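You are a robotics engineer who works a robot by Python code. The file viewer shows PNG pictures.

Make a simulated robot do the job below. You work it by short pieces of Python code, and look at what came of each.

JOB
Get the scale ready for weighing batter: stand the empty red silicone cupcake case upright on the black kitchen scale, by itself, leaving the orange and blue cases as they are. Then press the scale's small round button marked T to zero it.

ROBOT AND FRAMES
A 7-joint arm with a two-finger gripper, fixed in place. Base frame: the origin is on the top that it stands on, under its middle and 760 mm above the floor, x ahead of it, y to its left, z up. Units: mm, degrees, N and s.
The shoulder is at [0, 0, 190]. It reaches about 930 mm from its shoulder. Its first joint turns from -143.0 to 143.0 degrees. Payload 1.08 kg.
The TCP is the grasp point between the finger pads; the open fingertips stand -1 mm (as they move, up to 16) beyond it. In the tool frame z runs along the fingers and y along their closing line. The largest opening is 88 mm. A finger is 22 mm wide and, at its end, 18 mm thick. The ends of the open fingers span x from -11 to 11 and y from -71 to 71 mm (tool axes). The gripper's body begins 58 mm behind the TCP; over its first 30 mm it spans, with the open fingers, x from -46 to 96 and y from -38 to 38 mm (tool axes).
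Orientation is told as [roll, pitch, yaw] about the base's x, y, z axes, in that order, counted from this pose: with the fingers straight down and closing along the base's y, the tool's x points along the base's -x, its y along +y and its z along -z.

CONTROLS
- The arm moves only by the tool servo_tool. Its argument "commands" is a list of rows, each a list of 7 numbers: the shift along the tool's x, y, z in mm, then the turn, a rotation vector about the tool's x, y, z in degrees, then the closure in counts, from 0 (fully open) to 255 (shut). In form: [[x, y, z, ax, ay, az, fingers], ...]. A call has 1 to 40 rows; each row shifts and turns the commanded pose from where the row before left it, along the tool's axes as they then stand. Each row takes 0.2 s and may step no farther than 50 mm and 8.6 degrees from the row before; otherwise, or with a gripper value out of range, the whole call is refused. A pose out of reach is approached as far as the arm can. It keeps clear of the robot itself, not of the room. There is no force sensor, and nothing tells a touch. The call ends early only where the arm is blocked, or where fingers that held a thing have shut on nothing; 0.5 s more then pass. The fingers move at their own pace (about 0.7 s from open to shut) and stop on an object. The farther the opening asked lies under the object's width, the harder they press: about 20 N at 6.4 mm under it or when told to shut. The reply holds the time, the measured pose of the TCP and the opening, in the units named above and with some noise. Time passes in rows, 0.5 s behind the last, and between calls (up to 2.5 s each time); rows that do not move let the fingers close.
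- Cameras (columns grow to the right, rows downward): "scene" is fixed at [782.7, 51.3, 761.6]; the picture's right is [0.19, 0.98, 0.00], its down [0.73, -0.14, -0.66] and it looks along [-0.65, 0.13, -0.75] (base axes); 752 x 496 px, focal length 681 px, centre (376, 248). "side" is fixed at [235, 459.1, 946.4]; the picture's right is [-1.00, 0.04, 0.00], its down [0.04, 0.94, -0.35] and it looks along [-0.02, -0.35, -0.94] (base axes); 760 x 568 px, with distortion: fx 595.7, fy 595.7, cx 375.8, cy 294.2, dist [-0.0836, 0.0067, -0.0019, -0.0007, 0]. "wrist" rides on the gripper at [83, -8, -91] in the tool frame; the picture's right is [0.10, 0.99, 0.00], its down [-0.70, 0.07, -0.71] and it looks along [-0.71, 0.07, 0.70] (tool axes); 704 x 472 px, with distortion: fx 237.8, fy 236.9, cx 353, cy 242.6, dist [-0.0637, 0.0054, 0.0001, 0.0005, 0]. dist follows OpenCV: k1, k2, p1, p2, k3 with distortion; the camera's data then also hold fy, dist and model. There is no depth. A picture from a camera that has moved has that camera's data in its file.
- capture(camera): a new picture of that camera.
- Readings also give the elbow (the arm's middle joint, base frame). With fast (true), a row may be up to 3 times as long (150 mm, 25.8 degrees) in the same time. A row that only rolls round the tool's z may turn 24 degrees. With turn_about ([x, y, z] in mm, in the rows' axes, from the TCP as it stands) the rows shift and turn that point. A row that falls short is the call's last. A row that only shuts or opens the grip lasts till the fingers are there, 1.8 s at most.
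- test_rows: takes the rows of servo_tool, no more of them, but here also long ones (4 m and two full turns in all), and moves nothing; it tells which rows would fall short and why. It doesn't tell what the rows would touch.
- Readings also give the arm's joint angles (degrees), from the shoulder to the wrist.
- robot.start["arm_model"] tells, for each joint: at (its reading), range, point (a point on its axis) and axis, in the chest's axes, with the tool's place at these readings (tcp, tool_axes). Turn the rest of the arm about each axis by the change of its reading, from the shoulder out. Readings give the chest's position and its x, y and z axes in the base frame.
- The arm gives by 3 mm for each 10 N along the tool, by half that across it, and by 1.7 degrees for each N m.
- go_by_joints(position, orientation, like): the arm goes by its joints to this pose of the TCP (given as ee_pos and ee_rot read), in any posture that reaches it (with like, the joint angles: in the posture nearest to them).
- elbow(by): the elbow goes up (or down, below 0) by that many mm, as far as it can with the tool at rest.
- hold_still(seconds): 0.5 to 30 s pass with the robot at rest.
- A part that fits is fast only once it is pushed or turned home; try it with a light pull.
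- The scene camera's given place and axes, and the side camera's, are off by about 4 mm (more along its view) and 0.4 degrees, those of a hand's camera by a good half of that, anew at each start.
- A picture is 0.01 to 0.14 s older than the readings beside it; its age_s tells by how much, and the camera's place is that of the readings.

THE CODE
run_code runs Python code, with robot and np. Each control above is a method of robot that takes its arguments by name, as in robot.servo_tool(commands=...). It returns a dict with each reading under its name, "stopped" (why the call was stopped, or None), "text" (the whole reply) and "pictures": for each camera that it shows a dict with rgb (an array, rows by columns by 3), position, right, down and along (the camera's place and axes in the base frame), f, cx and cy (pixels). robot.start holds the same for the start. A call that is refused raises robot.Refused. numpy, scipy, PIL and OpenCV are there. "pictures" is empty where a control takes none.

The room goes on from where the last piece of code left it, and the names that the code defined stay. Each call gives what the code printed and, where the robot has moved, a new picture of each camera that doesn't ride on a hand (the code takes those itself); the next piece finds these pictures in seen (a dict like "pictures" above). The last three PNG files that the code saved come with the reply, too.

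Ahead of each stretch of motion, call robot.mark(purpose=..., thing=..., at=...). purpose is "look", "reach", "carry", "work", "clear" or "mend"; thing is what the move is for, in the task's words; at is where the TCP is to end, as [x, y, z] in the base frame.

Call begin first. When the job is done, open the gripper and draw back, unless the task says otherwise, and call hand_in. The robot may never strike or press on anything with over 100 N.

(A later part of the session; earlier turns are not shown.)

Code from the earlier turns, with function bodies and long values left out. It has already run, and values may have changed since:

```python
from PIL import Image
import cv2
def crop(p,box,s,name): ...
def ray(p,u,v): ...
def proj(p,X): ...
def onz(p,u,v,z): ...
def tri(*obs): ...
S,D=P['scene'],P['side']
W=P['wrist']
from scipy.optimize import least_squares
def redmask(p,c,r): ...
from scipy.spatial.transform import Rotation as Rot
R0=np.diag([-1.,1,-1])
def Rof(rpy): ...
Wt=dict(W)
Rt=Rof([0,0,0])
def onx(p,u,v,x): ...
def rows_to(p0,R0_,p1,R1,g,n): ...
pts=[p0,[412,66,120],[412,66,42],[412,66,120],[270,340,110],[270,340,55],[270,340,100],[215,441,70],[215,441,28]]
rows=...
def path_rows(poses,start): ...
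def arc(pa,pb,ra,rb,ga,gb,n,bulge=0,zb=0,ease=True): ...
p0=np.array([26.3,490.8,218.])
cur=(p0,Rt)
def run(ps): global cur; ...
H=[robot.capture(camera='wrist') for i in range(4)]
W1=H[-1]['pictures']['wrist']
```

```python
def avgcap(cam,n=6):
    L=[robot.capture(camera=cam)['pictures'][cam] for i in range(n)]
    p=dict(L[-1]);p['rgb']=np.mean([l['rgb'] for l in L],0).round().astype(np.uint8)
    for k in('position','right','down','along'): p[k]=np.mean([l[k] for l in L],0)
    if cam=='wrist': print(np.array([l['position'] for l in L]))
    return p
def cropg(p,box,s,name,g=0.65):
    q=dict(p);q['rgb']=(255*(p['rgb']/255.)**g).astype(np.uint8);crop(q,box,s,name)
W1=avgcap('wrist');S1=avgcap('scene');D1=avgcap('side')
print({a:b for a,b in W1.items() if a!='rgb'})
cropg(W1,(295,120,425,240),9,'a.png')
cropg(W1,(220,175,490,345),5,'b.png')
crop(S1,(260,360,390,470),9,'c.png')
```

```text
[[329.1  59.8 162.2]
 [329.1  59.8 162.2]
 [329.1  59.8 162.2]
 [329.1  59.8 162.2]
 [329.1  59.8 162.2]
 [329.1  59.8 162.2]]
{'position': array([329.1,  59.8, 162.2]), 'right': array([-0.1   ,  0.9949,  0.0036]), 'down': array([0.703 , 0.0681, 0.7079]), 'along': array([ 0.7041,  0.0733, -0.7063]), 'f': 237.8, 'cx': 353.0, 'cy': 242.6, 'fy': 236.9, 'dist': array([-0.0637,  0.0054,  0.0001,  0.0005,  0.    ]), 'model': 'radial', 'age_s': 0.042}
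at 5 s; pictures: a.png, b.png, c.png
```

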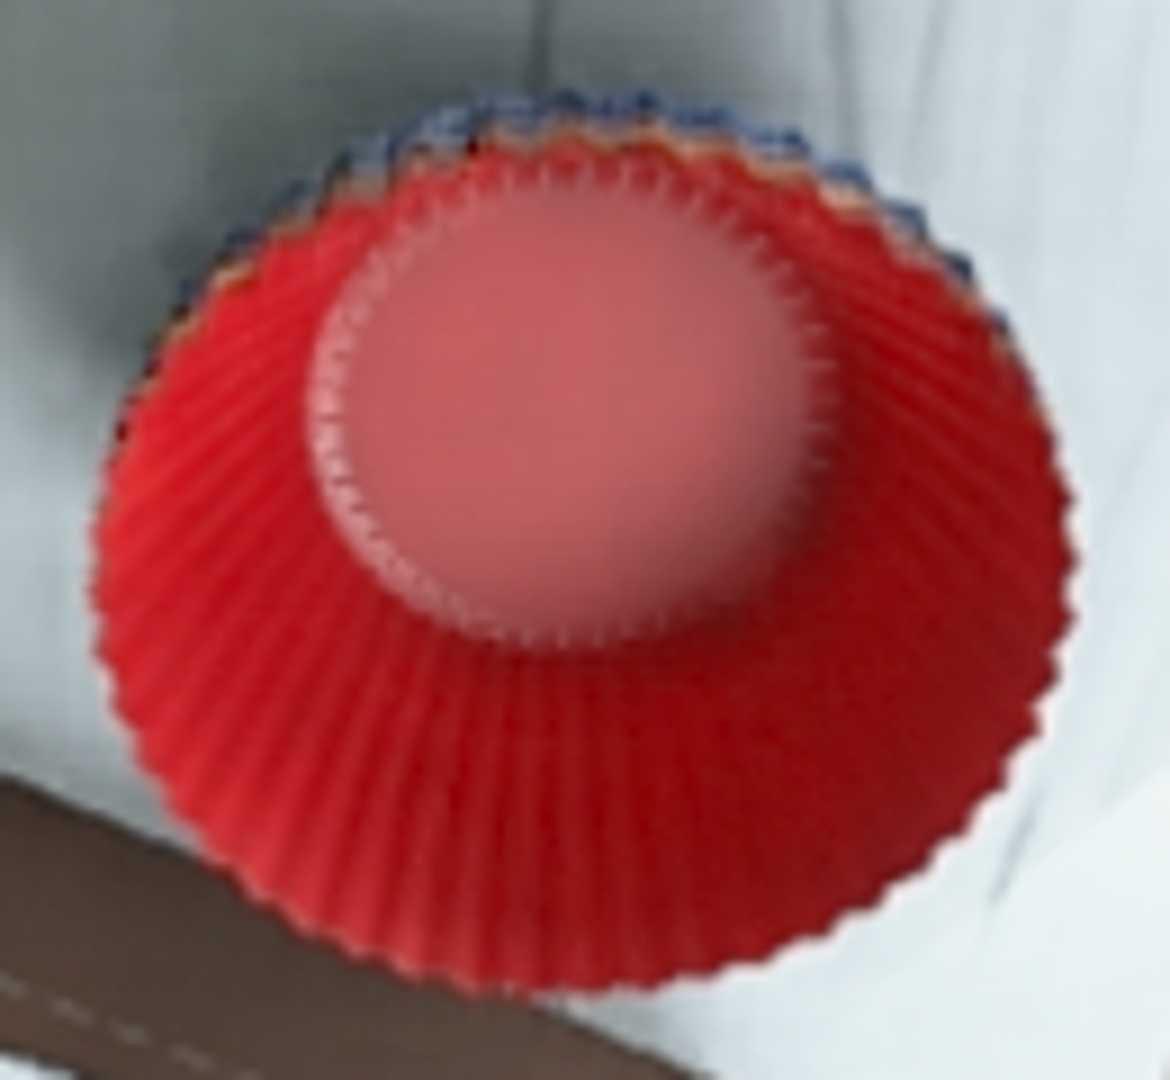

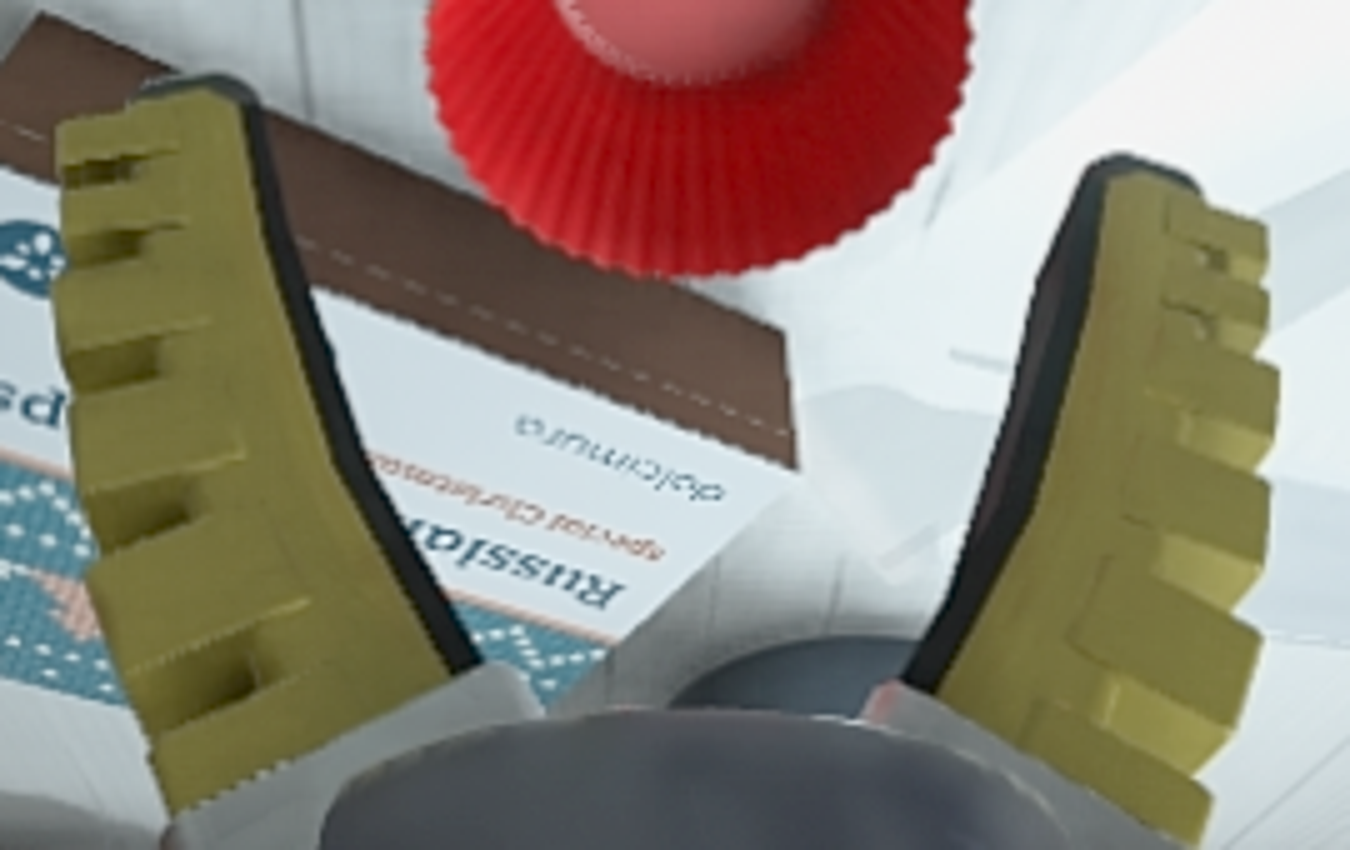

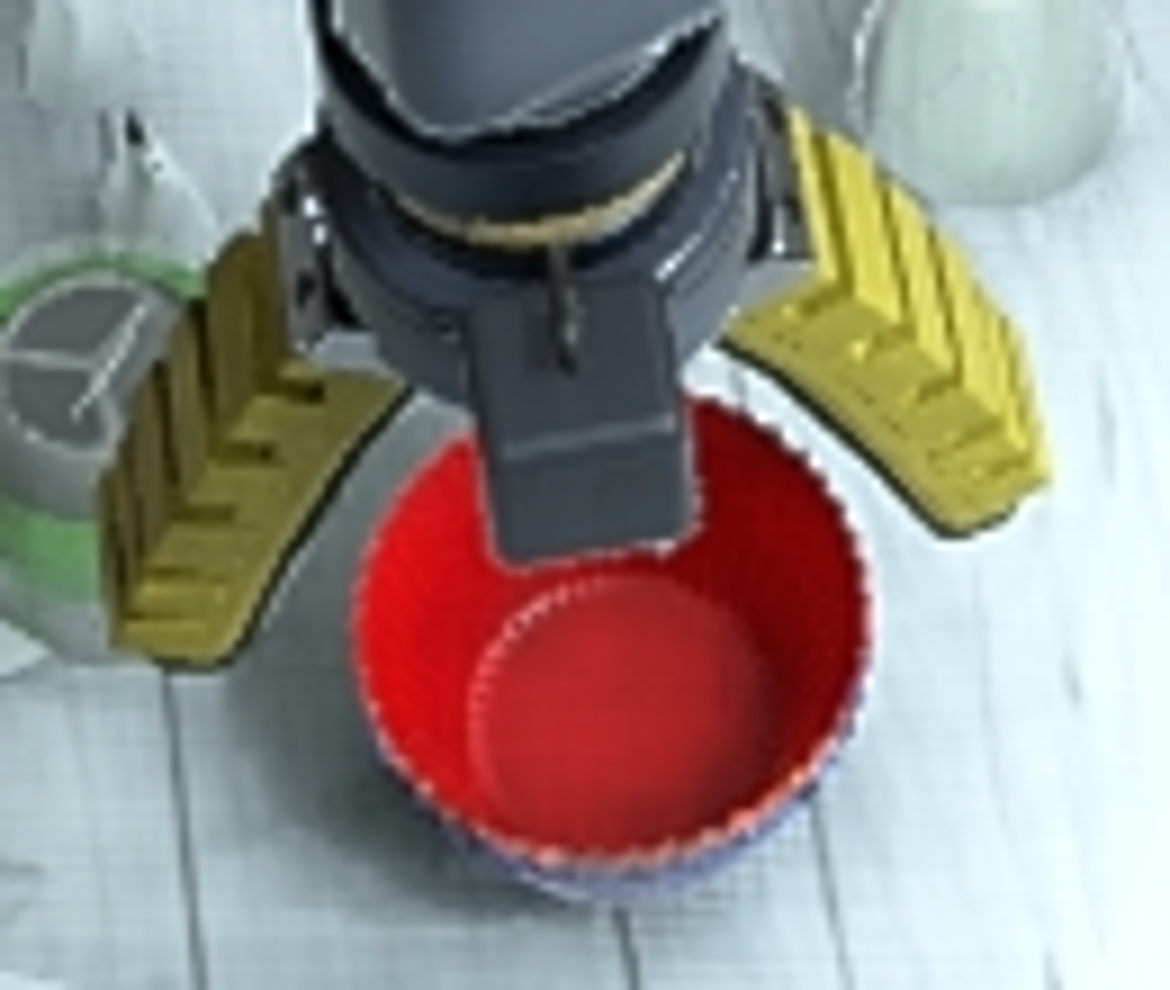

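```python
from scipy.ndimage import map_coordinates
def edge_pts(p,c,r0,r1,n=360):
    a=p['rgb'].astype(float)
    g=(a[...,1]+a[...,2])/2
    out=[]
    for t in np.linspace(0,2*np.pi,n,endpoint=False):
        rr=np.arange(r0,r1,0.1);u=c[0]+rr*np.cos(t);v=c[1]+rr*np.sin(t)
        R=map_coordinates(a[...,0],[v,u],order=1);G=map_coordinates(g,[v,u],order=1)
        m=R-G
        idx=np.where(m>50)[0]
        if len(idx)==0: continue
        i=idx[-1]
        if i+25>=len(rr) or i<25: continue
        lo,hi=m[i+24],m[i-24];th=(lo+hi)/2
        j=i-24+np.argmax(m[i-24:i+25]<th)
        out.append((u[j],v[j],np.degrees(t)))
    return np.array(out)
eW=edge_pts(W1,(360,183),38,62);eS=edge_pts(S,(328,429),20,35);eD=edge_pts(D,(259,270),12,25)
for nm,p,e in(('W',W1,eW),('S',S,eS),('D',D,eD)):
    for z in (33,35,37,39):
        Q=np.array([onz(p,u,v,z) for u,v,_ in e])[:,:2]
        r=least_squares(lambda x:np.linalg.norm(Q-x[:2],axis=1)-x[2],[413,66,33],loss='soft_l1',f_scale=.5);print(nm,z,r.x.round(2),r.fun.std().round(2))
cropg(W1,(325,124,395,154),18,'a.png',0.6)
for nm,uv in dict(Ltip=(262,105),Lend=(225,72),Lmid=(283,200),Lmid2=(358,450),Lbase=(484,662),Ly=(240,108),Ly2=(333,462),Lyb=(452,675),Lout=(55,128),Rtip=(1090,168),Ry=(1108,178),Ry2=(1035,505),Ryb=(937,692),Rout=(1268,225)).items():
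    print(nm,onx(Wt,220+uv[0]/5-.5,175+uv[1]/5-.5,11))
cropg(W1,(225,182,295,252),14,'b.png',0.55)
cropg(W1,(412,198,482,268),14,'c.png',0.55)
```

```text
W 33 [410.45  72.32  34.25] 0.3
W 35 [409.19  72.13  33.72] 0.29
W 37 [407.93  71.94  33.19] 0.29
W 39 [406.67  71.74  32.66] 0.28
S 33 [411.5   67.15  33.19] 0.29
S 35 [412.52  67.11  33.1 ] 0.29
S 37 [413.54  67.06  33.01] 0.29
S 39 [414.56  67.02  32.92] 0.29
D 33 [413.24  63.97  33.37] 0.27
D 35 [412.85  64.84  33.3 ] 0.27
D 37 [412.46  65.7   33.22] 0.26
D 39 [412.07  66.57  33.15] 0.26
Ltip [ 11.  -42.3  11. ]
Lend [ 11.  -47.5  16.5]
Lmid [ 11.  -36.7  -4. ]
Lmid2 [ 11.  -24.4 -33.1]
Lbase [ 11.  -12.9 -50.5]
Ly [ 11.  -44.3  10.2]
Ly2 [ 11.  -26.  -34.5]
Lyb [ 11.  -14.9 -51.6]
Lout [ 11.  -61.1   4.5]
Rtip [11.  45.3 12.4]
Ry [11.  47.  10.9]
Ry2 [ 11.   28.6 -34.3]
Ryb [ 11.   18.  -51.1]
Rout [11.  63.2  5.1]
at 5 s; pictures: a.png, b.png, c.png
```

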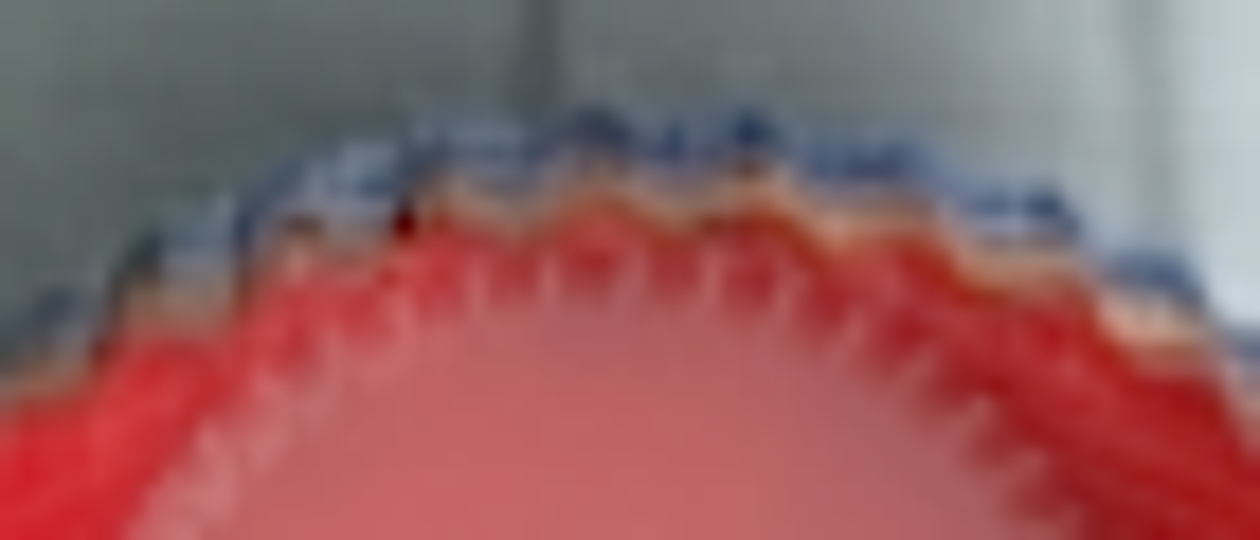

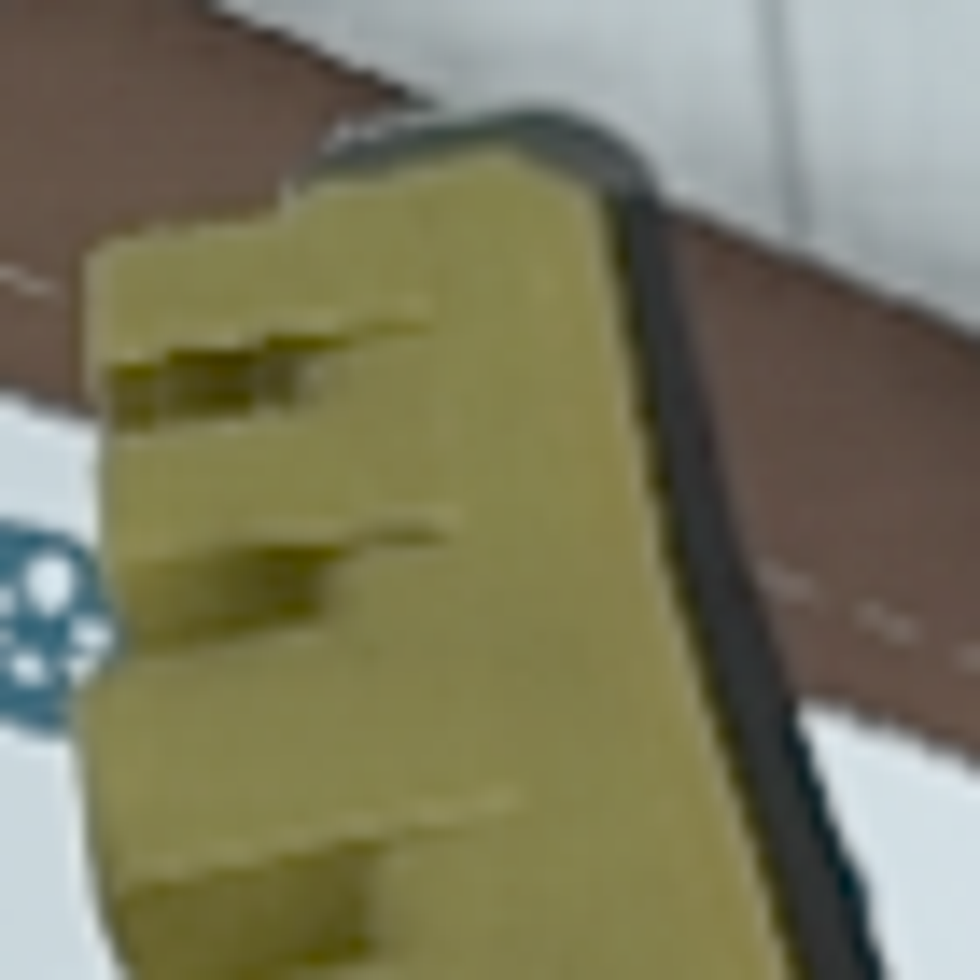

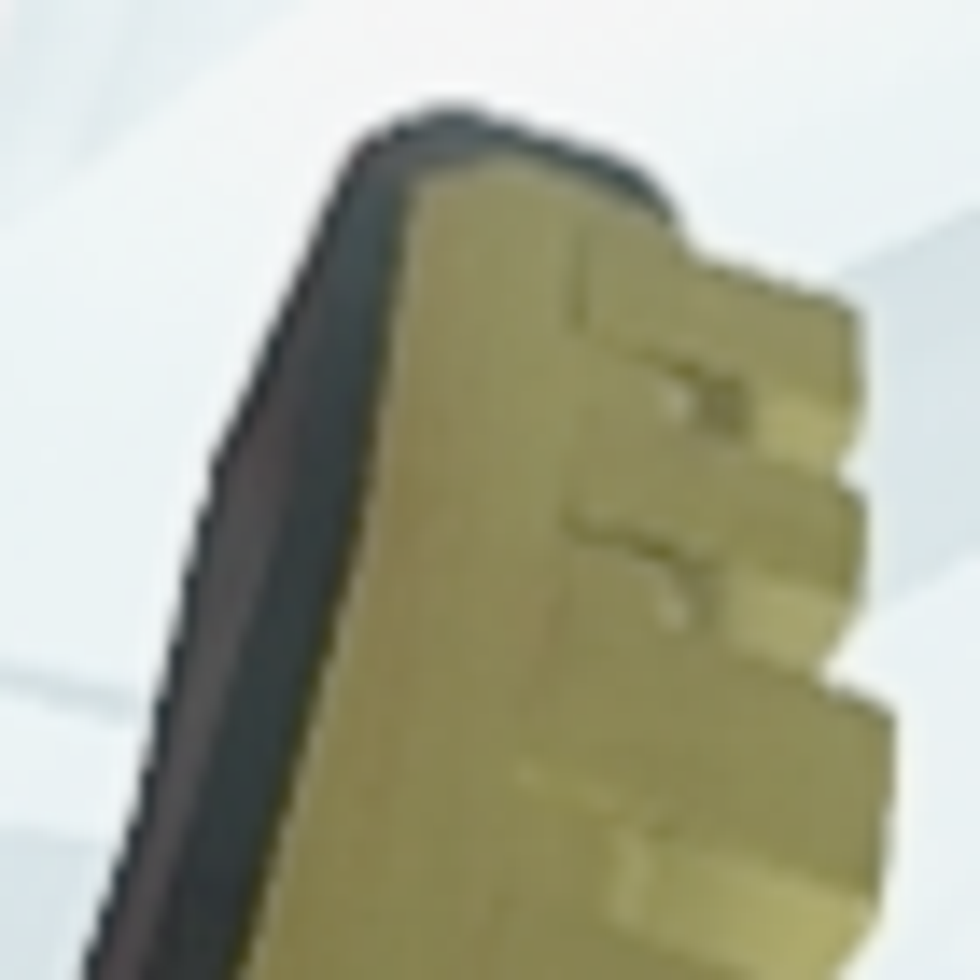

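```python
from PIL import ImageDraw
cams={'S':S,'D':D,'W0':W,'W1':W1,'S1':S1,'D1':D1}
obs={
'hub':{'W1':(240.0,93),'D':(288.5,233.8),'S':(269.5,399.5)},
'noz':{'W1':(560.5,14.5),'D':(312.8,303.3),'S':(369.5,353)},
'bt1':{'W1':(209,202.5),'D':(247.8,217.5),'S':(242.5,466.5)},
'bb1':{'W1':(227.7,176.8),'D':(251.3,226.3)},
'bt2':{'W1':(379.2,268.3),'D':(210.5,287.8)},
'bb2':{'W1':(376.3,240.5),'D':(215.5,294.5)},
'pc1':{'W1':(25.5,243.5),'D':(205.5,109)},
'pc2':{'W1':(122.5,246.5),'D':(205.5,163)},
'pc3':{'W1':(170,300),'D':(150.3,169.3)},
'lcd1':{'S':(565.1,278.5),'D':(371.5,494.2),'W0':(306.6,238.6)},
'lcd2':{'S':(581.1,312.5),'D':(331.3,495.5),'W0':(307.3,261.3)},
'T':{'S':(566.3,263.7),'D':(388.2,500.8),'W0':(314,229.7)},
'gc1':{'S':(252.5,247),'D':(453,235.5)},
'gc2':{'S':(256,300.5),'D':(393.5,235.5)},
'gc3':{'S':(343,289),'D':(395.5,303)},
}
def sheet(items,name,h=8,s=12,cols=6):
    n=len(items);w=(2*h+1)*s
    im=Image.new('RGB',(cols*w,((n+cols-1)//cols)*w))
    for i,(lab,p,(u,v)) in enumerate(items):
        cu,cv=int(round(u)),int(round(v))
        a=(255*(p['rgb']/255.)**0.8).astype(np.uint8)
        t=Image.fromarray(a).crop((cu-h,cv-h,cu+h+1,cv+h+1)).resize((w,w),Image.BICUBIC)
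        d=ImageDraw.Draw(t);x=(u-cu+h+.5)*s;y=(v-cv+h+.5)*s
        d.ellipse((x-3,y-3,x+3,y+3),outline=(255,0,255));d.text((2,2),lab,fill=(255,0,255));d.rectangle((0,0,w-1,w-1),outline=(0,0,0))
        im.paste(t,((i%cols)*w,(i//cols)*w))
    im.save(name)
sheet([(k+' '+c,cams[c],uv) for k,o in obs.items() for c,uv in o.items()],'a.png')
fo={ # outer tip corners: (state, cam, sx, sy)
(0,'W0',1,1):(455+692/12-.5,205+458/12-.5),(0,'W0',1,-1):(175+138/12-.5,185+388/12-.5),
(0,'S',-1,-1):(510+118/7-.5,411/7-.5),(0,'S',-1,1):(510+844/7-.5,398/7-.5),
(1,'W1',1,1):(412+860/14-.5,198+308/14-.5),(1,'W1',1,-1):(225+85/14-.5,182+250/14-.5),
(1,'S1',-1,-1):(260+112/9-.5,360+648/9-.5),(1,'S1',-1,1):(260+1052/9-.5,360+482/9-.5)}
sheet([(str(k),cams[k[1]],uv) for k,uv in fo.items()],'b.png',cols=4,h=10)
crop(D1,(225,240,290,305),14,'c.png')
```

```text
at 5 s; pictures: a.png, b.png, c.png
```

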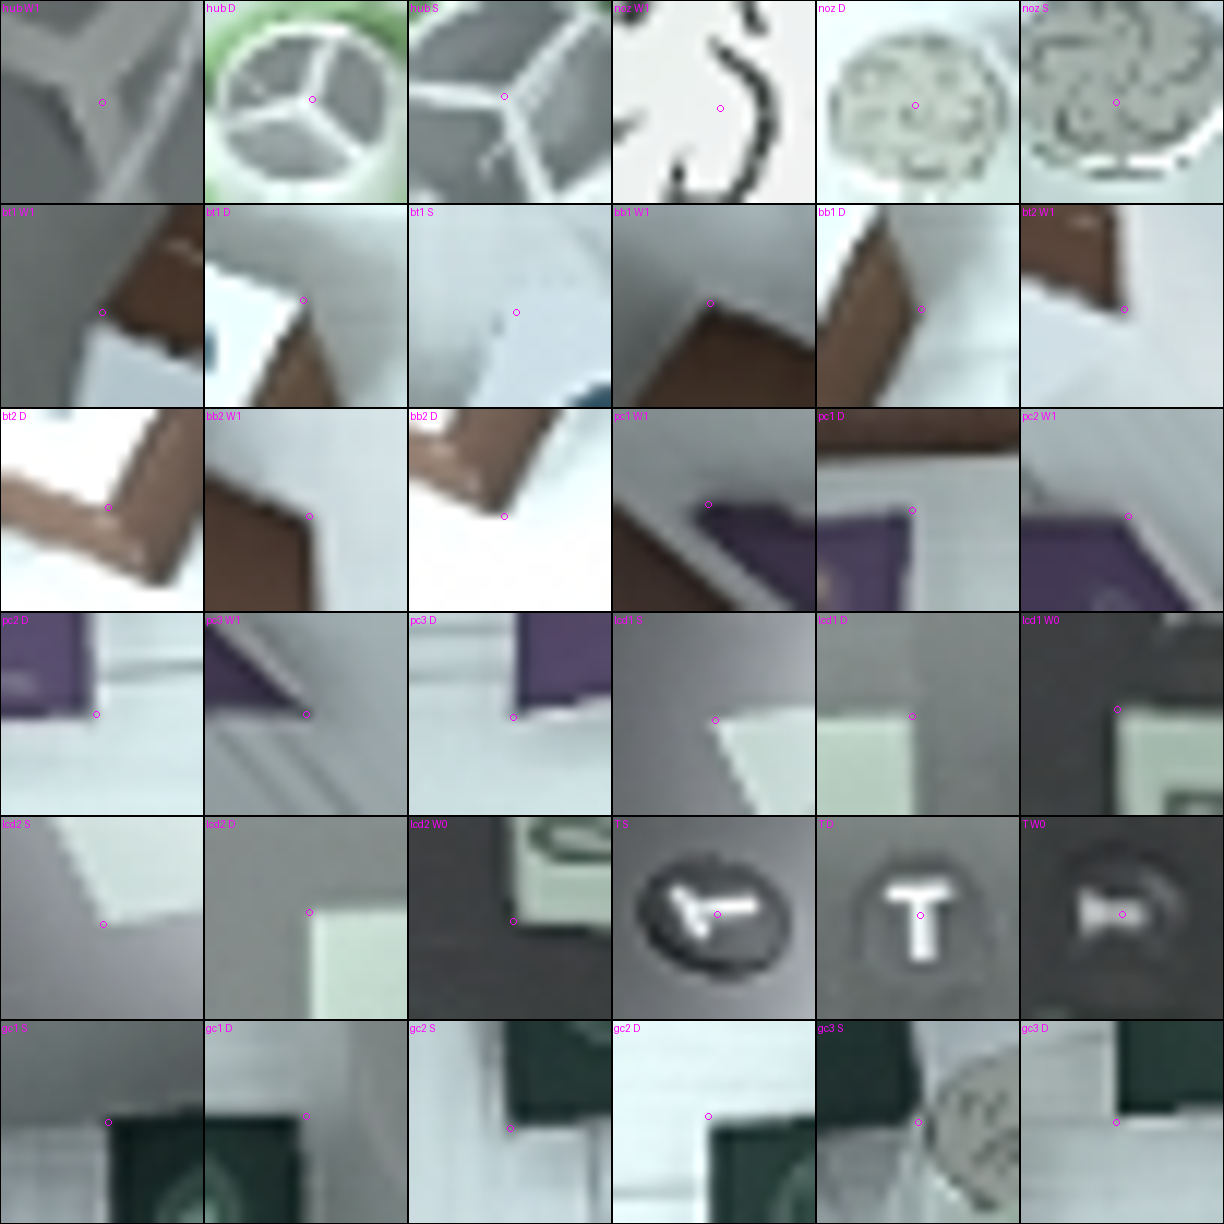

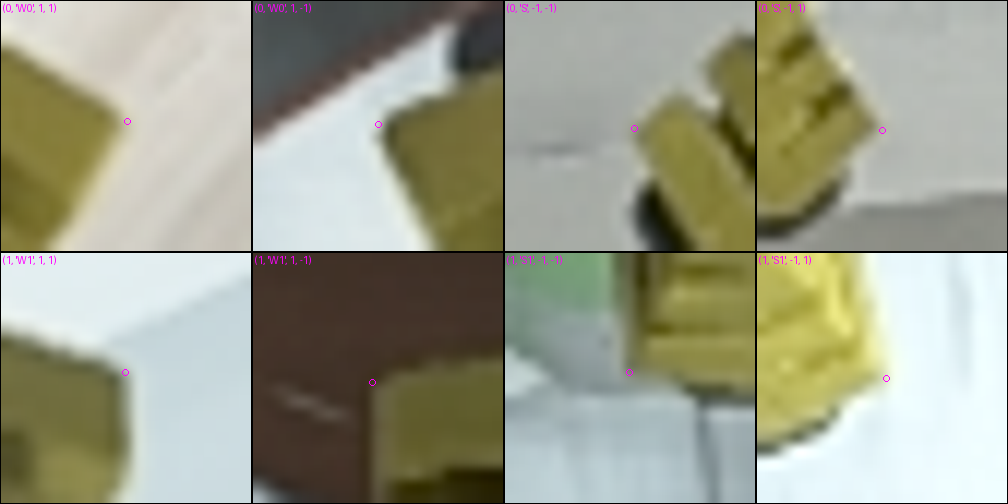

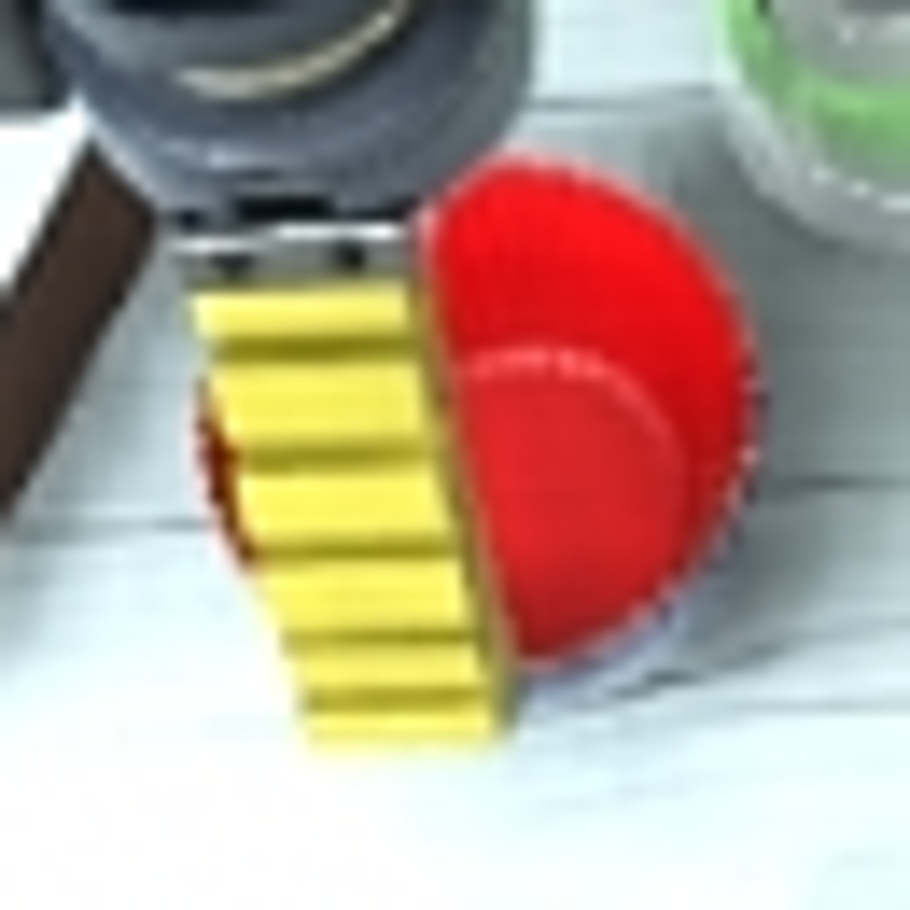

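```python
obs['hub']={'W1':(239.6,90.2),'D':(288.3,234.0),'S':(270.0,399.7)}
obs['noz']['S']=(369.6,350.6); obs['noz']['D']=(312.9,303.5)
obs['bt1']={'W1':(208.7,202.7),'D':(247.8,217.5),'S':(241.2,466.2)}
obs['bt2']['W1']=(379.3,269); obs['pc1']['W1']=(24,243.8)
obs['gc1']={'S':(252.5,246.5),'D':(452.5,235.3)};obs['gc2']['D']=(393.6,236.3);obs['gc3']={'S':(343.6,289.2),'D':(395.7,302.4)}
obs['T']={'S':(566.3,263.2),'D':(388.3,501.3),'W0':(313.3,229.6)}
fo[(1,'D1',-1,1)]=(225+312/14-.5,240+748/14-.5);fo[(1,'D1',1,1)]=(225+500/14-.5,240+745/14-.5)
poses={0:(np.array([26.5,490.8,217.9]),Rof([0,0,0])),1:(np.array([412.2,67.0,71.9]),Rof([0,0,0]))}
rims={'S':eS[::6],'D':eD[::6],'W1':eW[::4]}
def adj(p,d):
    q=dict(p);R=Rot.from_rotvec(np.radians(d[3:])).as_matrix();q['position']=np.array(p['position'])+d[:3]
    for k in('right','down','along'):q[k]=R@p[k]
    return q
def xf(p,t,R):
    q=dict(p);q['position']=R@p['position']+t
    for k in('right','down','along'):q[k]=R@p[k]
    return q
def rays(p,uv):
    fy=p.get('fy',p['f']);K=np.array([[p['f'],0,p['cx']],[0,fy,p['cy']],[0,0,1.]])
    xy=cv2.undistortPointsIter(np.ascontiguousarray(uv[:,None,:2],float),K,np.array(p.get('dist',np.zeros(5)),float),None,None,(3,50,1e-9)).reshape(-1,2)
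    return xy[:,:1]*p['right']+xy[:,1:]*p['down']+p['along']
def BA():
    names=list(obs);st=sorted(poses)
    X0=[tri(*[(cams[c],*uv) for c,uv in obs[k].items()])[0] for k in names]
    x0=np.r_[np.zeros(18),np.zeros(6*len(st)),[412,67,36,33],[11],np.tile([65,0],len(st)),np.ravel(X0)]
    def unpack(x):
        C={'S':adj(S,x[:6]),'D':adj(D,x[6:12])};Wc=adj(Wt,x[12:18]);i=18;PS={}
        for s in st:
            d=x[i:i+6];i+=6;PS[s]=(poses[s][0]+d[:3],Rot.from_rotvec(np.radians(d[3:])).as_matrix()@poses[s][1]);C['W%d'%s]=xf(Wc,*PS[s]);C['S%d'%s]=C['S'];C['D%d'%s]=C['D']
        rim=x[i:i+4];i+=4;w=x[i];i+=1;F=dict(zip(st,x[i:i+2*len(st)].reshape(-1,2)));i+=2*len(st)
        return C,Wc,PS,rim,w,F,dict(zip(names,x[i:].reshape(-1,3)))
    def res(x):
        C,Wc,PS,rim,w,F,X=unpack(x)
        r=[x[:18]/np.r_[[4]*3,[.4]*3,[4]*3,[.4]*3,[2.5]*3,[.3]*3],x[18:18+6*len(st)]/np.tile([.6]*3+[.15]*3,len(st)),[(w-11)/.5]]
        for k in names:
            for c,uv in obs[k].items(): r.append((proj(C[c],X[k])[0]-uv)/.5)
            if k[:2] in('bb','pc','gc'): r.append([(X[k][2]-.4)/.6])
        for (s,c,sx,sy),uv in fo.items():
            r.append((proj(C[c],PS[s][0]+PS[s][1]@[sx*w,sy*F[s][0],F[s][1]])[0]-uv)/.4)
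        for c,e in rims.items():
            d=rays(C[c],e);o=C[c]['position'];Q=o+d*((rim[2]-o[2])/d[:,2:])
            r.append((np.linalg.norm(Q[:,:2]-rim[:2],axis=1)-rim[3])/(.8 if c[0]=='W' else 1.5))
        return np.concatenate(r)
    R_=least_squares(res,x0,loss='soft_l1',f_scale=2,diff_step=None,x_scale='jac')
    out=unpack(R_.x);print('cost',R_.cost,len(R_.fun));print(R_.x[:18+6*len(st)].reshape(-1,6).round(2))
    print('rim',out[3].round(2),'w',out[4],'F',out[5]);print({k:v.round(1) for k,v in out[6].items()})
    for s in st[1:]: print('rim in tool',s,(out[2][s][1].T@(out[3][:3]-out[2][s][0])).round(2))
    return out
C,Wc,PS,rim,w,F,X=BA()
for nm,uv in dict(Ltip=(262,105),Lend=(225,72),Lmid=(283,200),Lmid2=(358,450),Ly=(240,108),Ly1=(262,205),Ly2=(333,462),Lout=(55,128),Rtip=(1090,168),Ry=(1108,178),Ry1=(1092,275),Ry2=(1035,505),Rout=(1268,225)).items():
    print(nm,[onx(Wc,220+uv[0]/5-.5,175+uv[1]/5-.5,x) for x in(11,13)])
```

```text
cost 85.64058916680318 341
[[ 0.55 -0.27  0.22  0.16  0.1  -0.25]
 [-1.72  0.7   0.03  0.2  -0.13  0.05]
 [-4.66 -1.27  0.1  -0.19 -0.05 -0.22]
 [-0.21 -0.21  0.02  0.02 -0.06  0.02]
 [ 0.23  0.2  -0.02  0.    0.07 -0.23]]
rim [412.89  70.47  37.85  33.14] w 10.604442169859553 F {0: array([ 72.43974294, -15.21482238]), 1: array([58.3779443 , -0.73529042])}
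{'hub': array([363.9,   9. ,  38.8]), 'noz': array([321.5, 137.3,  43.4]), 'bt1': array([436.4, -30.3,  31.3]), 'bb1': array([ 4.345e+02, -2.830e+01,  3.000e-01]), 'bt2': array([493. ,  98. ,  33.7]), 'bb2': array([492. ,  97.6,   0. ]), 'pc1': array([ 5.345e+02, -2.882e+02,  4.000e-01]), 'pc2': array([ 5.261e+02, -1.646e+02,  4.000e-01]), 'pc3': array([ 6.296e+02, -1.584e+02,  6.000e-01]), 'lcd1': array([240.5, 433.7,  15.5]), 'lcd2': array([300.8, 432.9,  15.6]), 'T': array([215.8, 445.2,  17.8]), 'gc1': array([80.1,  5.3,  0.5]), 'gc2': array([183.3,   2.4,   0.6]), 'gc3': array([186.9, 125.8,   0.5])}
rim in tool 1 [-0.49  3.27 34.03]
Ltip [array([ 11. , -40.7,   4.2]), array([ 13. , -39.8,   1.4])]
Lend [array([ 11. , -45.5,   9.3]), array([ 13. , -44.5,   6.3])]
Lmid [array([ 11. , -35.5,  -9.7]), array([ 13. , -34.8, -12.1])]
Lmid2 [array([ 11. , -24.1, -36.9]), array([ 13. , -23.7, -38.5])]
Ly [array([ 11. , -42.6,   3.5]), array([ 13. , -41.6,   0.7])]
Ly1 [array([ 11. , -37.1, -10.6]), array([ 13. , -36.3, -13. ])]
Ly2 [array([ 11. , -25.7, -38.1]), array([ 13. , -25.2, -39.7])]
Lout [array([ 11. , -58.1,  -1.9]), array([ 13. , -56.7,  -4.5])]
Rtip [array([11. , 41.3,  5.7]), array([13. , 39.8,  2.9])]
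Ry [array([11. , 42.8,  4.3]), array([13. , 41.2,  1.5])]
Ry1 [array([ 11. ,  37. , -11.1]), array([ 13. ,  35.6, -13.4])]
Ry2 [array([ 11. ,  25.5, -37.9]), array([ 13. ,  24.4, -39.5])]
Rout [array([11. , 58. , -1.1]), array([13. , 56. , -3.8])]
at 5 s; pictures: none, as the robot has not moved
```

```python
def line(pb,g,n,rpy=None,g0=None):
    pa,Ra=cur;Rb=Ra if rpy is None else Rof(rpy);rv=Rot.from_matrix(Ra.T@Rb).as_rotvec();out=[]
    for i in range(1,n+1):
        s=i/n;s=s*s*(3-2*s)
        out.append((pa+s*(np.array(pb)-pa),Ra@Rot.from_rotvec(rv*s).as_matrix(),g if g0 is None else g0+s*(g-g0)))
    return out
r=run(line([412.5,69.5,43.8],75,5))
W2=avgcap('wrist',4);S2=avgcap('scene');D2=avgcap('side')
cropg(W2,(225,130,485,320),5,'a.png')
crop(S2,(260,375,390,485),9,'b.png')
crop(D2,(225,240,290,305),14,'c.png')
```

```text
t: 6.3
ee_pos: [412.5, 69.9, 44.7]
ee_rot: [0.2, -0.1, -0.1]
gripper_width: 63.6
joint angles: [-15.4, 18.5, 7.4, 24.4, -18.1, 9.1, 19.5]
elbow: [339.3, 44.6, 429.3]
joints allow a turn about the tool's z of: [180.0, -200.0]
chest position: [-0.3, 0.0, 275.2]
chest axes: [[1.0, 0.0, 0.0], [0.0, 1.0, 0.0], [0.0, 0.0, 1.0]] 
stopped: None
[[327.9  60.7 135. ]
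 [327.9  60.7 135. ]
 [327.9  60.7 135. ]
 [327.9  60.7 135. ]]
at 6 s; pictures: scene, side, a.png, b.png, c.png
```

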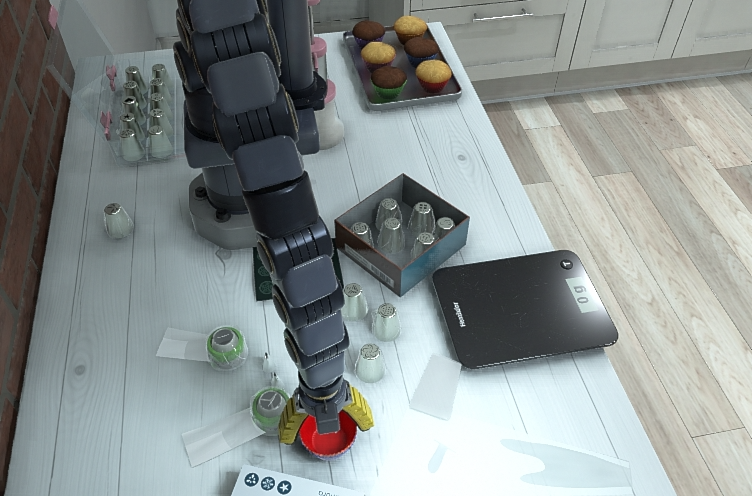

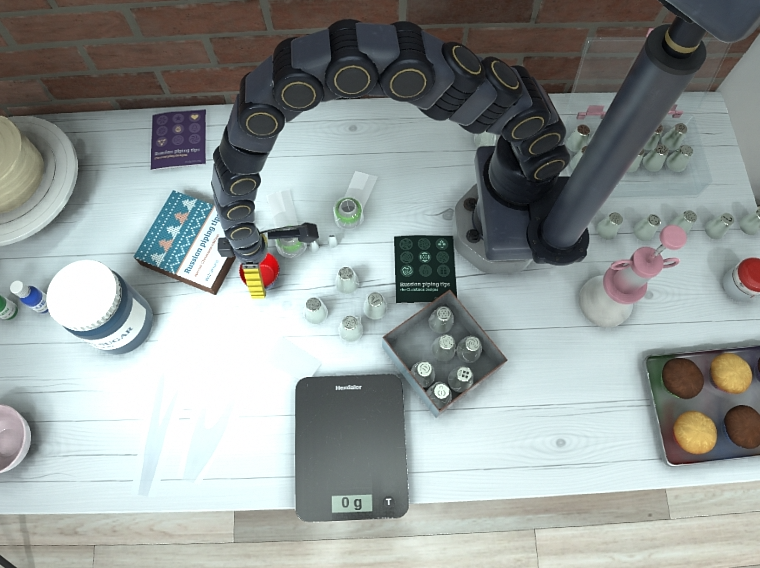

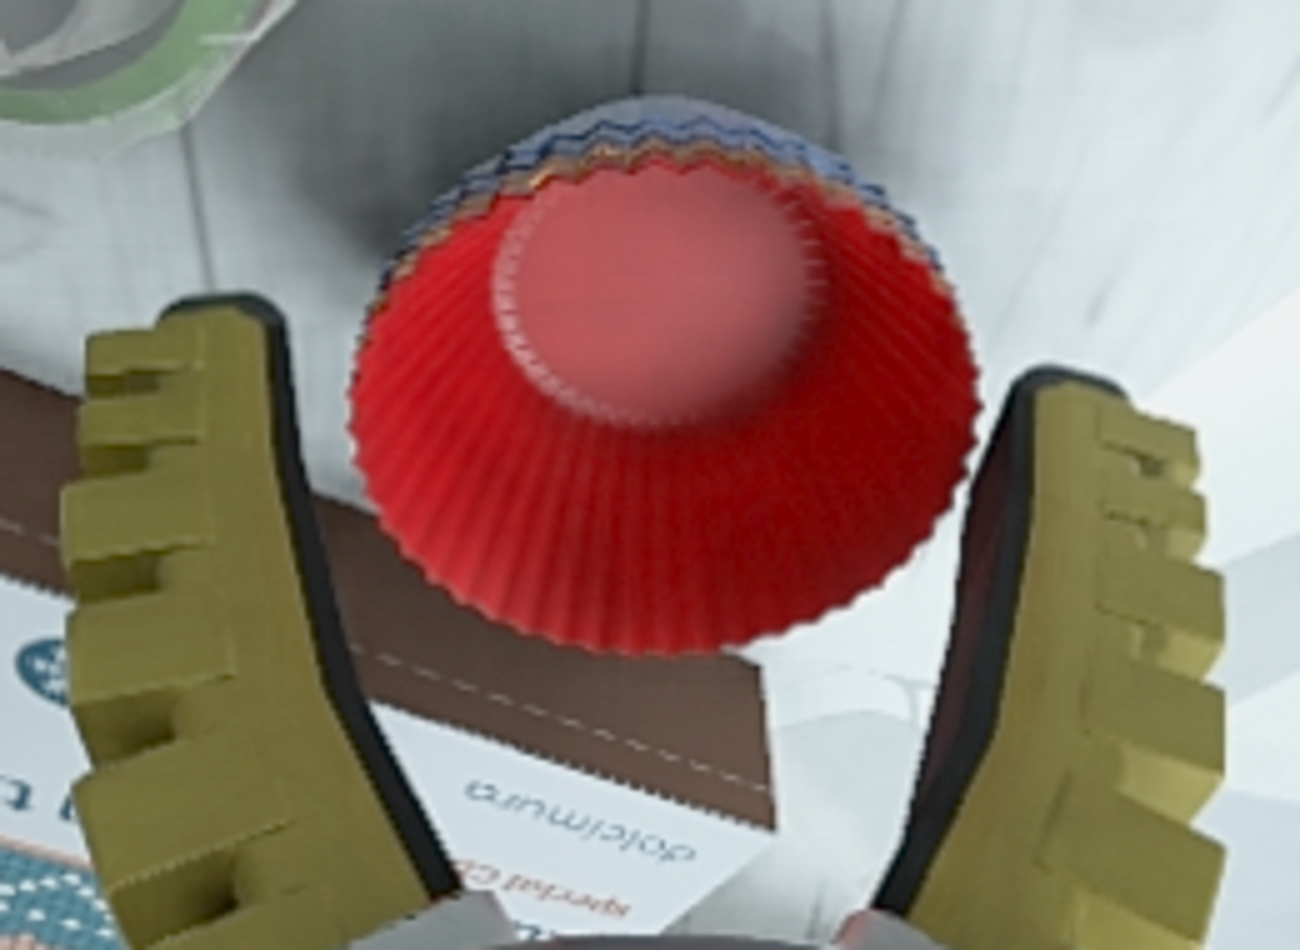

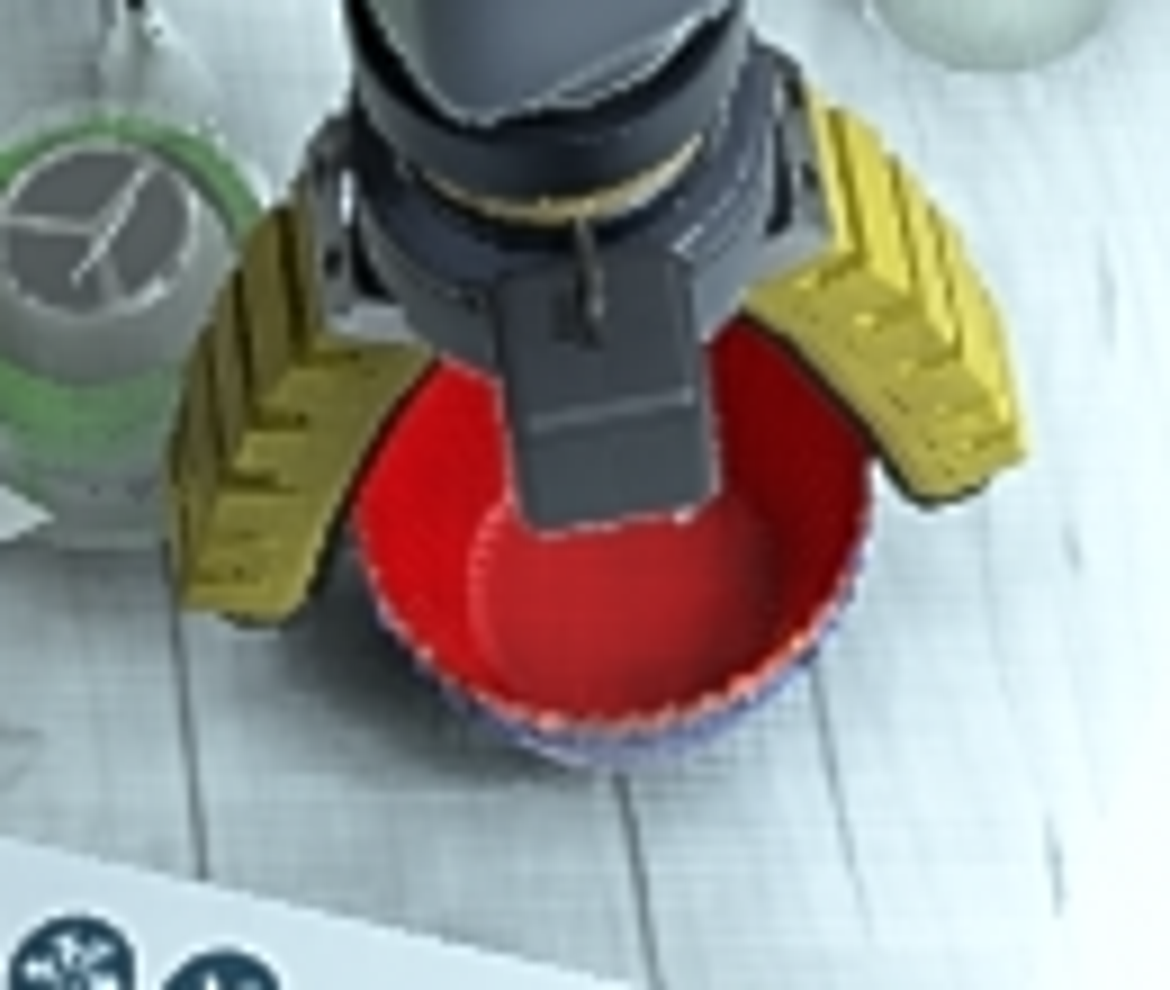

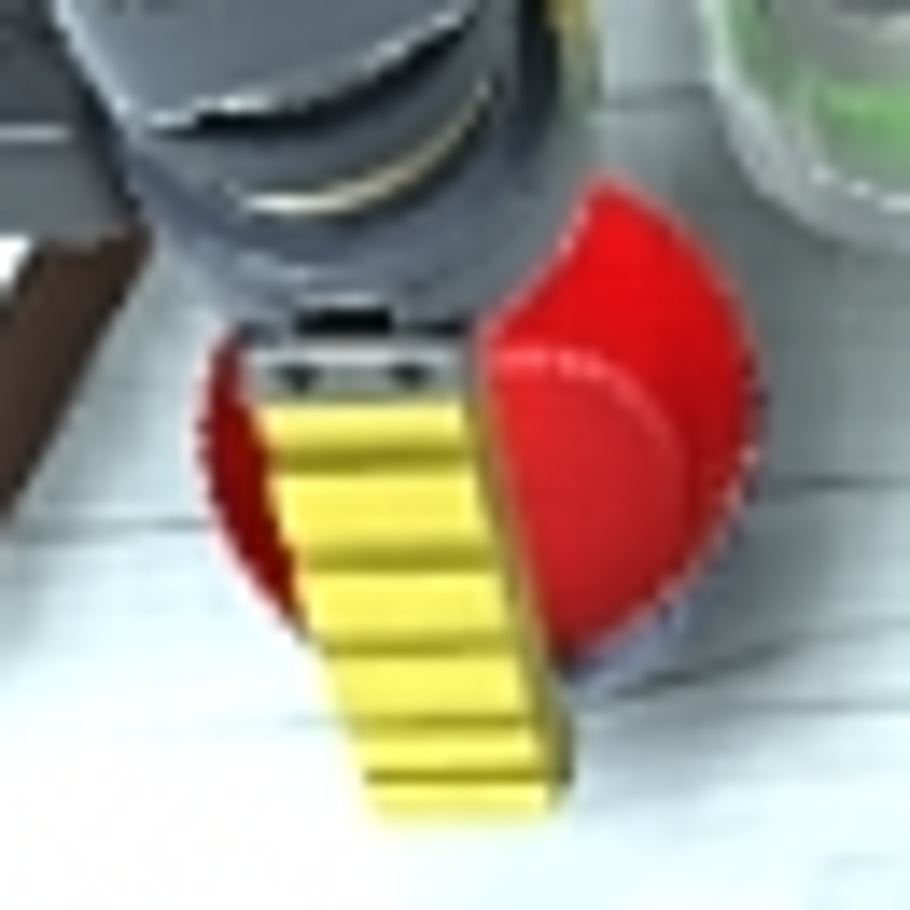

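```python
cams.update(W2=W2,S2=S2,D2=D2)
poses[2]=(np.array([412.5,69.8,44.3]),Rof([0,0,0]))
rims['W2']=edge_pts(W2,(357.5,211),40,72)[::4]
fo.update({(2,'W2',1,-1):(225+86/5-.5,130+335/5-.5),(2,'W2',1,1):(225+1196/5-.5,130+428/5-.5),
(2,'S2',-1,-1):(260+182/9-.5,375+610/9-.5),(2,'S2',-1,1):(260+1028/9-.5,375+455/9-.5),
(2,'D2',-1,1):(225+372/14-.5,240+822/14-.5),(2,'D2',1,1):(225+556/14-.5,240+816/14-.5)})
obs['bt2']['W2']=(225+777/5-.5,130+832/5-.5);obs['bb2']['W2']=(225+761/5-.5,130+665/5-.5)
C,Wc,PS,rim,w,F,X=BA()
for nm,uv in dict(Ltip=(287,322),Lend=(250,292),Ly=(265,322),Ly1=(276,430),Ly2=(325,690),Rtip=(1012,385),Rend=(1050,365),Ry=(1035,392),Ry1=(1031,500),Ry2=(997,725)).items():
    print(nm,[onx(Wc,225+uv[0]/5-.5,130+uv[1]/5-.5,x) for x in(9,10.6,12.5)])
print('far corner',[onx(Wc,225+969/5-.5,130+495/5-.5,x) for x in(-9,-10.6,-12)])
cropg(W2,(320,142,395,180),16,'a.png',0.6)
cropg(W2,(400,190,480,270),12,'b.png',0.5)
for u,v in [(357,160),(357,157.5),(357,155),(357,152.5)]:
    o,d=ray(C['W2'],u,v);print(v,(o+d*(rim[0]-33.3-o[0])/d[0]).round(1))
```

```text
cost 100.34643432070848 453
[[ 0.95  0.79  0.58  0.16  0.07 -0.17]
 [-1.45  0.04  0.54  0.26 -0.11  0.14]
 [-4.82 -1.45 -0.3  -0.27 -0.01 -0.24]
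 [-0.19 -0.25  0.02  0.02 -0.07  0.02]
 [ 0.9   0.78 -0.1  -0.04  0.09 -0.16]
 [-0.57 -0.45  0.1   0.11  0.   -0.09]]
rim [413.57  71.08  38.21  33.08] w 10.668007320108753 F {0: array([ 72.29191485, -15.72801673]), 1: array([58.29861094, -1.24909965]), 2: array([54.25646085,  1.63445326])}
{'hub': array([364.7,   9.5,  39.1]), 'noz': array([322.1, 137.7,  43.8]), 'bt1': array([437.2, -29.7,  31.5]), 'bb1': array([ 4.354e+02, -2.770e+01,  3.000e-01]), 'bt2': array([493.6,  98.8,  33.5]), 'bb2': array([492.5,  98.4,  -0. ]), 'pc1': array([ 5.356e+02, -2.871e+02,  3.000e-01]), 'pc2': array([ 5.270e+02, -1.637e+02,  4.000e-01]), 'pc3': array([ 6.305e+02, -1.573e+02,  5.000e-01]), 'lcd1': array([240.5, 434. ,  15.6]), 'lcd2': array([300.8, 433.3,  15.8]), 'T': array([215.9, 445.5,  17.9]), 'gc1': array([80.7,  5.4,  0.5]), 'gc2': array([184. ,   2.6,   0.6]), 'gc3': array([187.4, 126. ,   0.5])}
rim in tool 1 [-0.52  3.32 33.58]
rim in tool 2 [-1.63  1.72  6.18]
Ltip [array([  9. , -37.1,   8.7]), array([ 10.6, -36.5,   6.4]), array([ 12.5, -35.7,   3.6])]
Lend [array([  9. , -41.9,  13.5]), array([ 10.6, -41.2,  11.1]), array([ 12.5, -40.3,   8.2])]
Ly [array([  9. , -39.2,   8.4]), array([ 10.6, -38.6,   6.1]), array([ 12.5, -37.7,   3.3])]
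Ly1 [array([  9. , -34.6,  -8.2]), array([ 10.6, -34. , -10.1]), array([ 12.5, -33.3, -12.4])]
Ly2 [array([  9. , -24.9, -37.1]), array([ 10.6, -24.6, -38.4]), array([ 12.5, -24.2, -39.9])]
Rtip [array([ 9. , 37.1,  8.6]), array([10.6, 36. ,  6.3]), array([12.5, 34.7,  3.6])]
Rend [array([ 9. , 42.4, 13. ]), array([10.6, 41.2, 10.6]), array([12.5, 39.7,  7.8])]
Ry [array([ 9. , 39.4,  7.8]), array([10.6, 38.2,  5.5]), array([12.5, 36.9,  2.8])]
Ry1 [array([ 9. , 34.6, -9.6]), array([ 10.6,  33.6, -11.5]), array([ 12.5,  32.4, -13.7])]
Ry2 [array([  9. ,  25.4, -36.4]), array([ 10.6,  24.6, -37.7]), array([ 12.5,  23.7, -39.2])]
far corner [array([-9. , 38.6, 11.6]), array([-10.6,  39.5,  13.5]), array([-12. ,  40.2,  15.2])]
160 [380.3  67.1  38.2]
157.5 [380.3  67.1  35.8]
155 [380.3  67.2  33.2]
152.5 [380.3  67.2  30.6]
at 6 s; pictures: a.png, b.png
```

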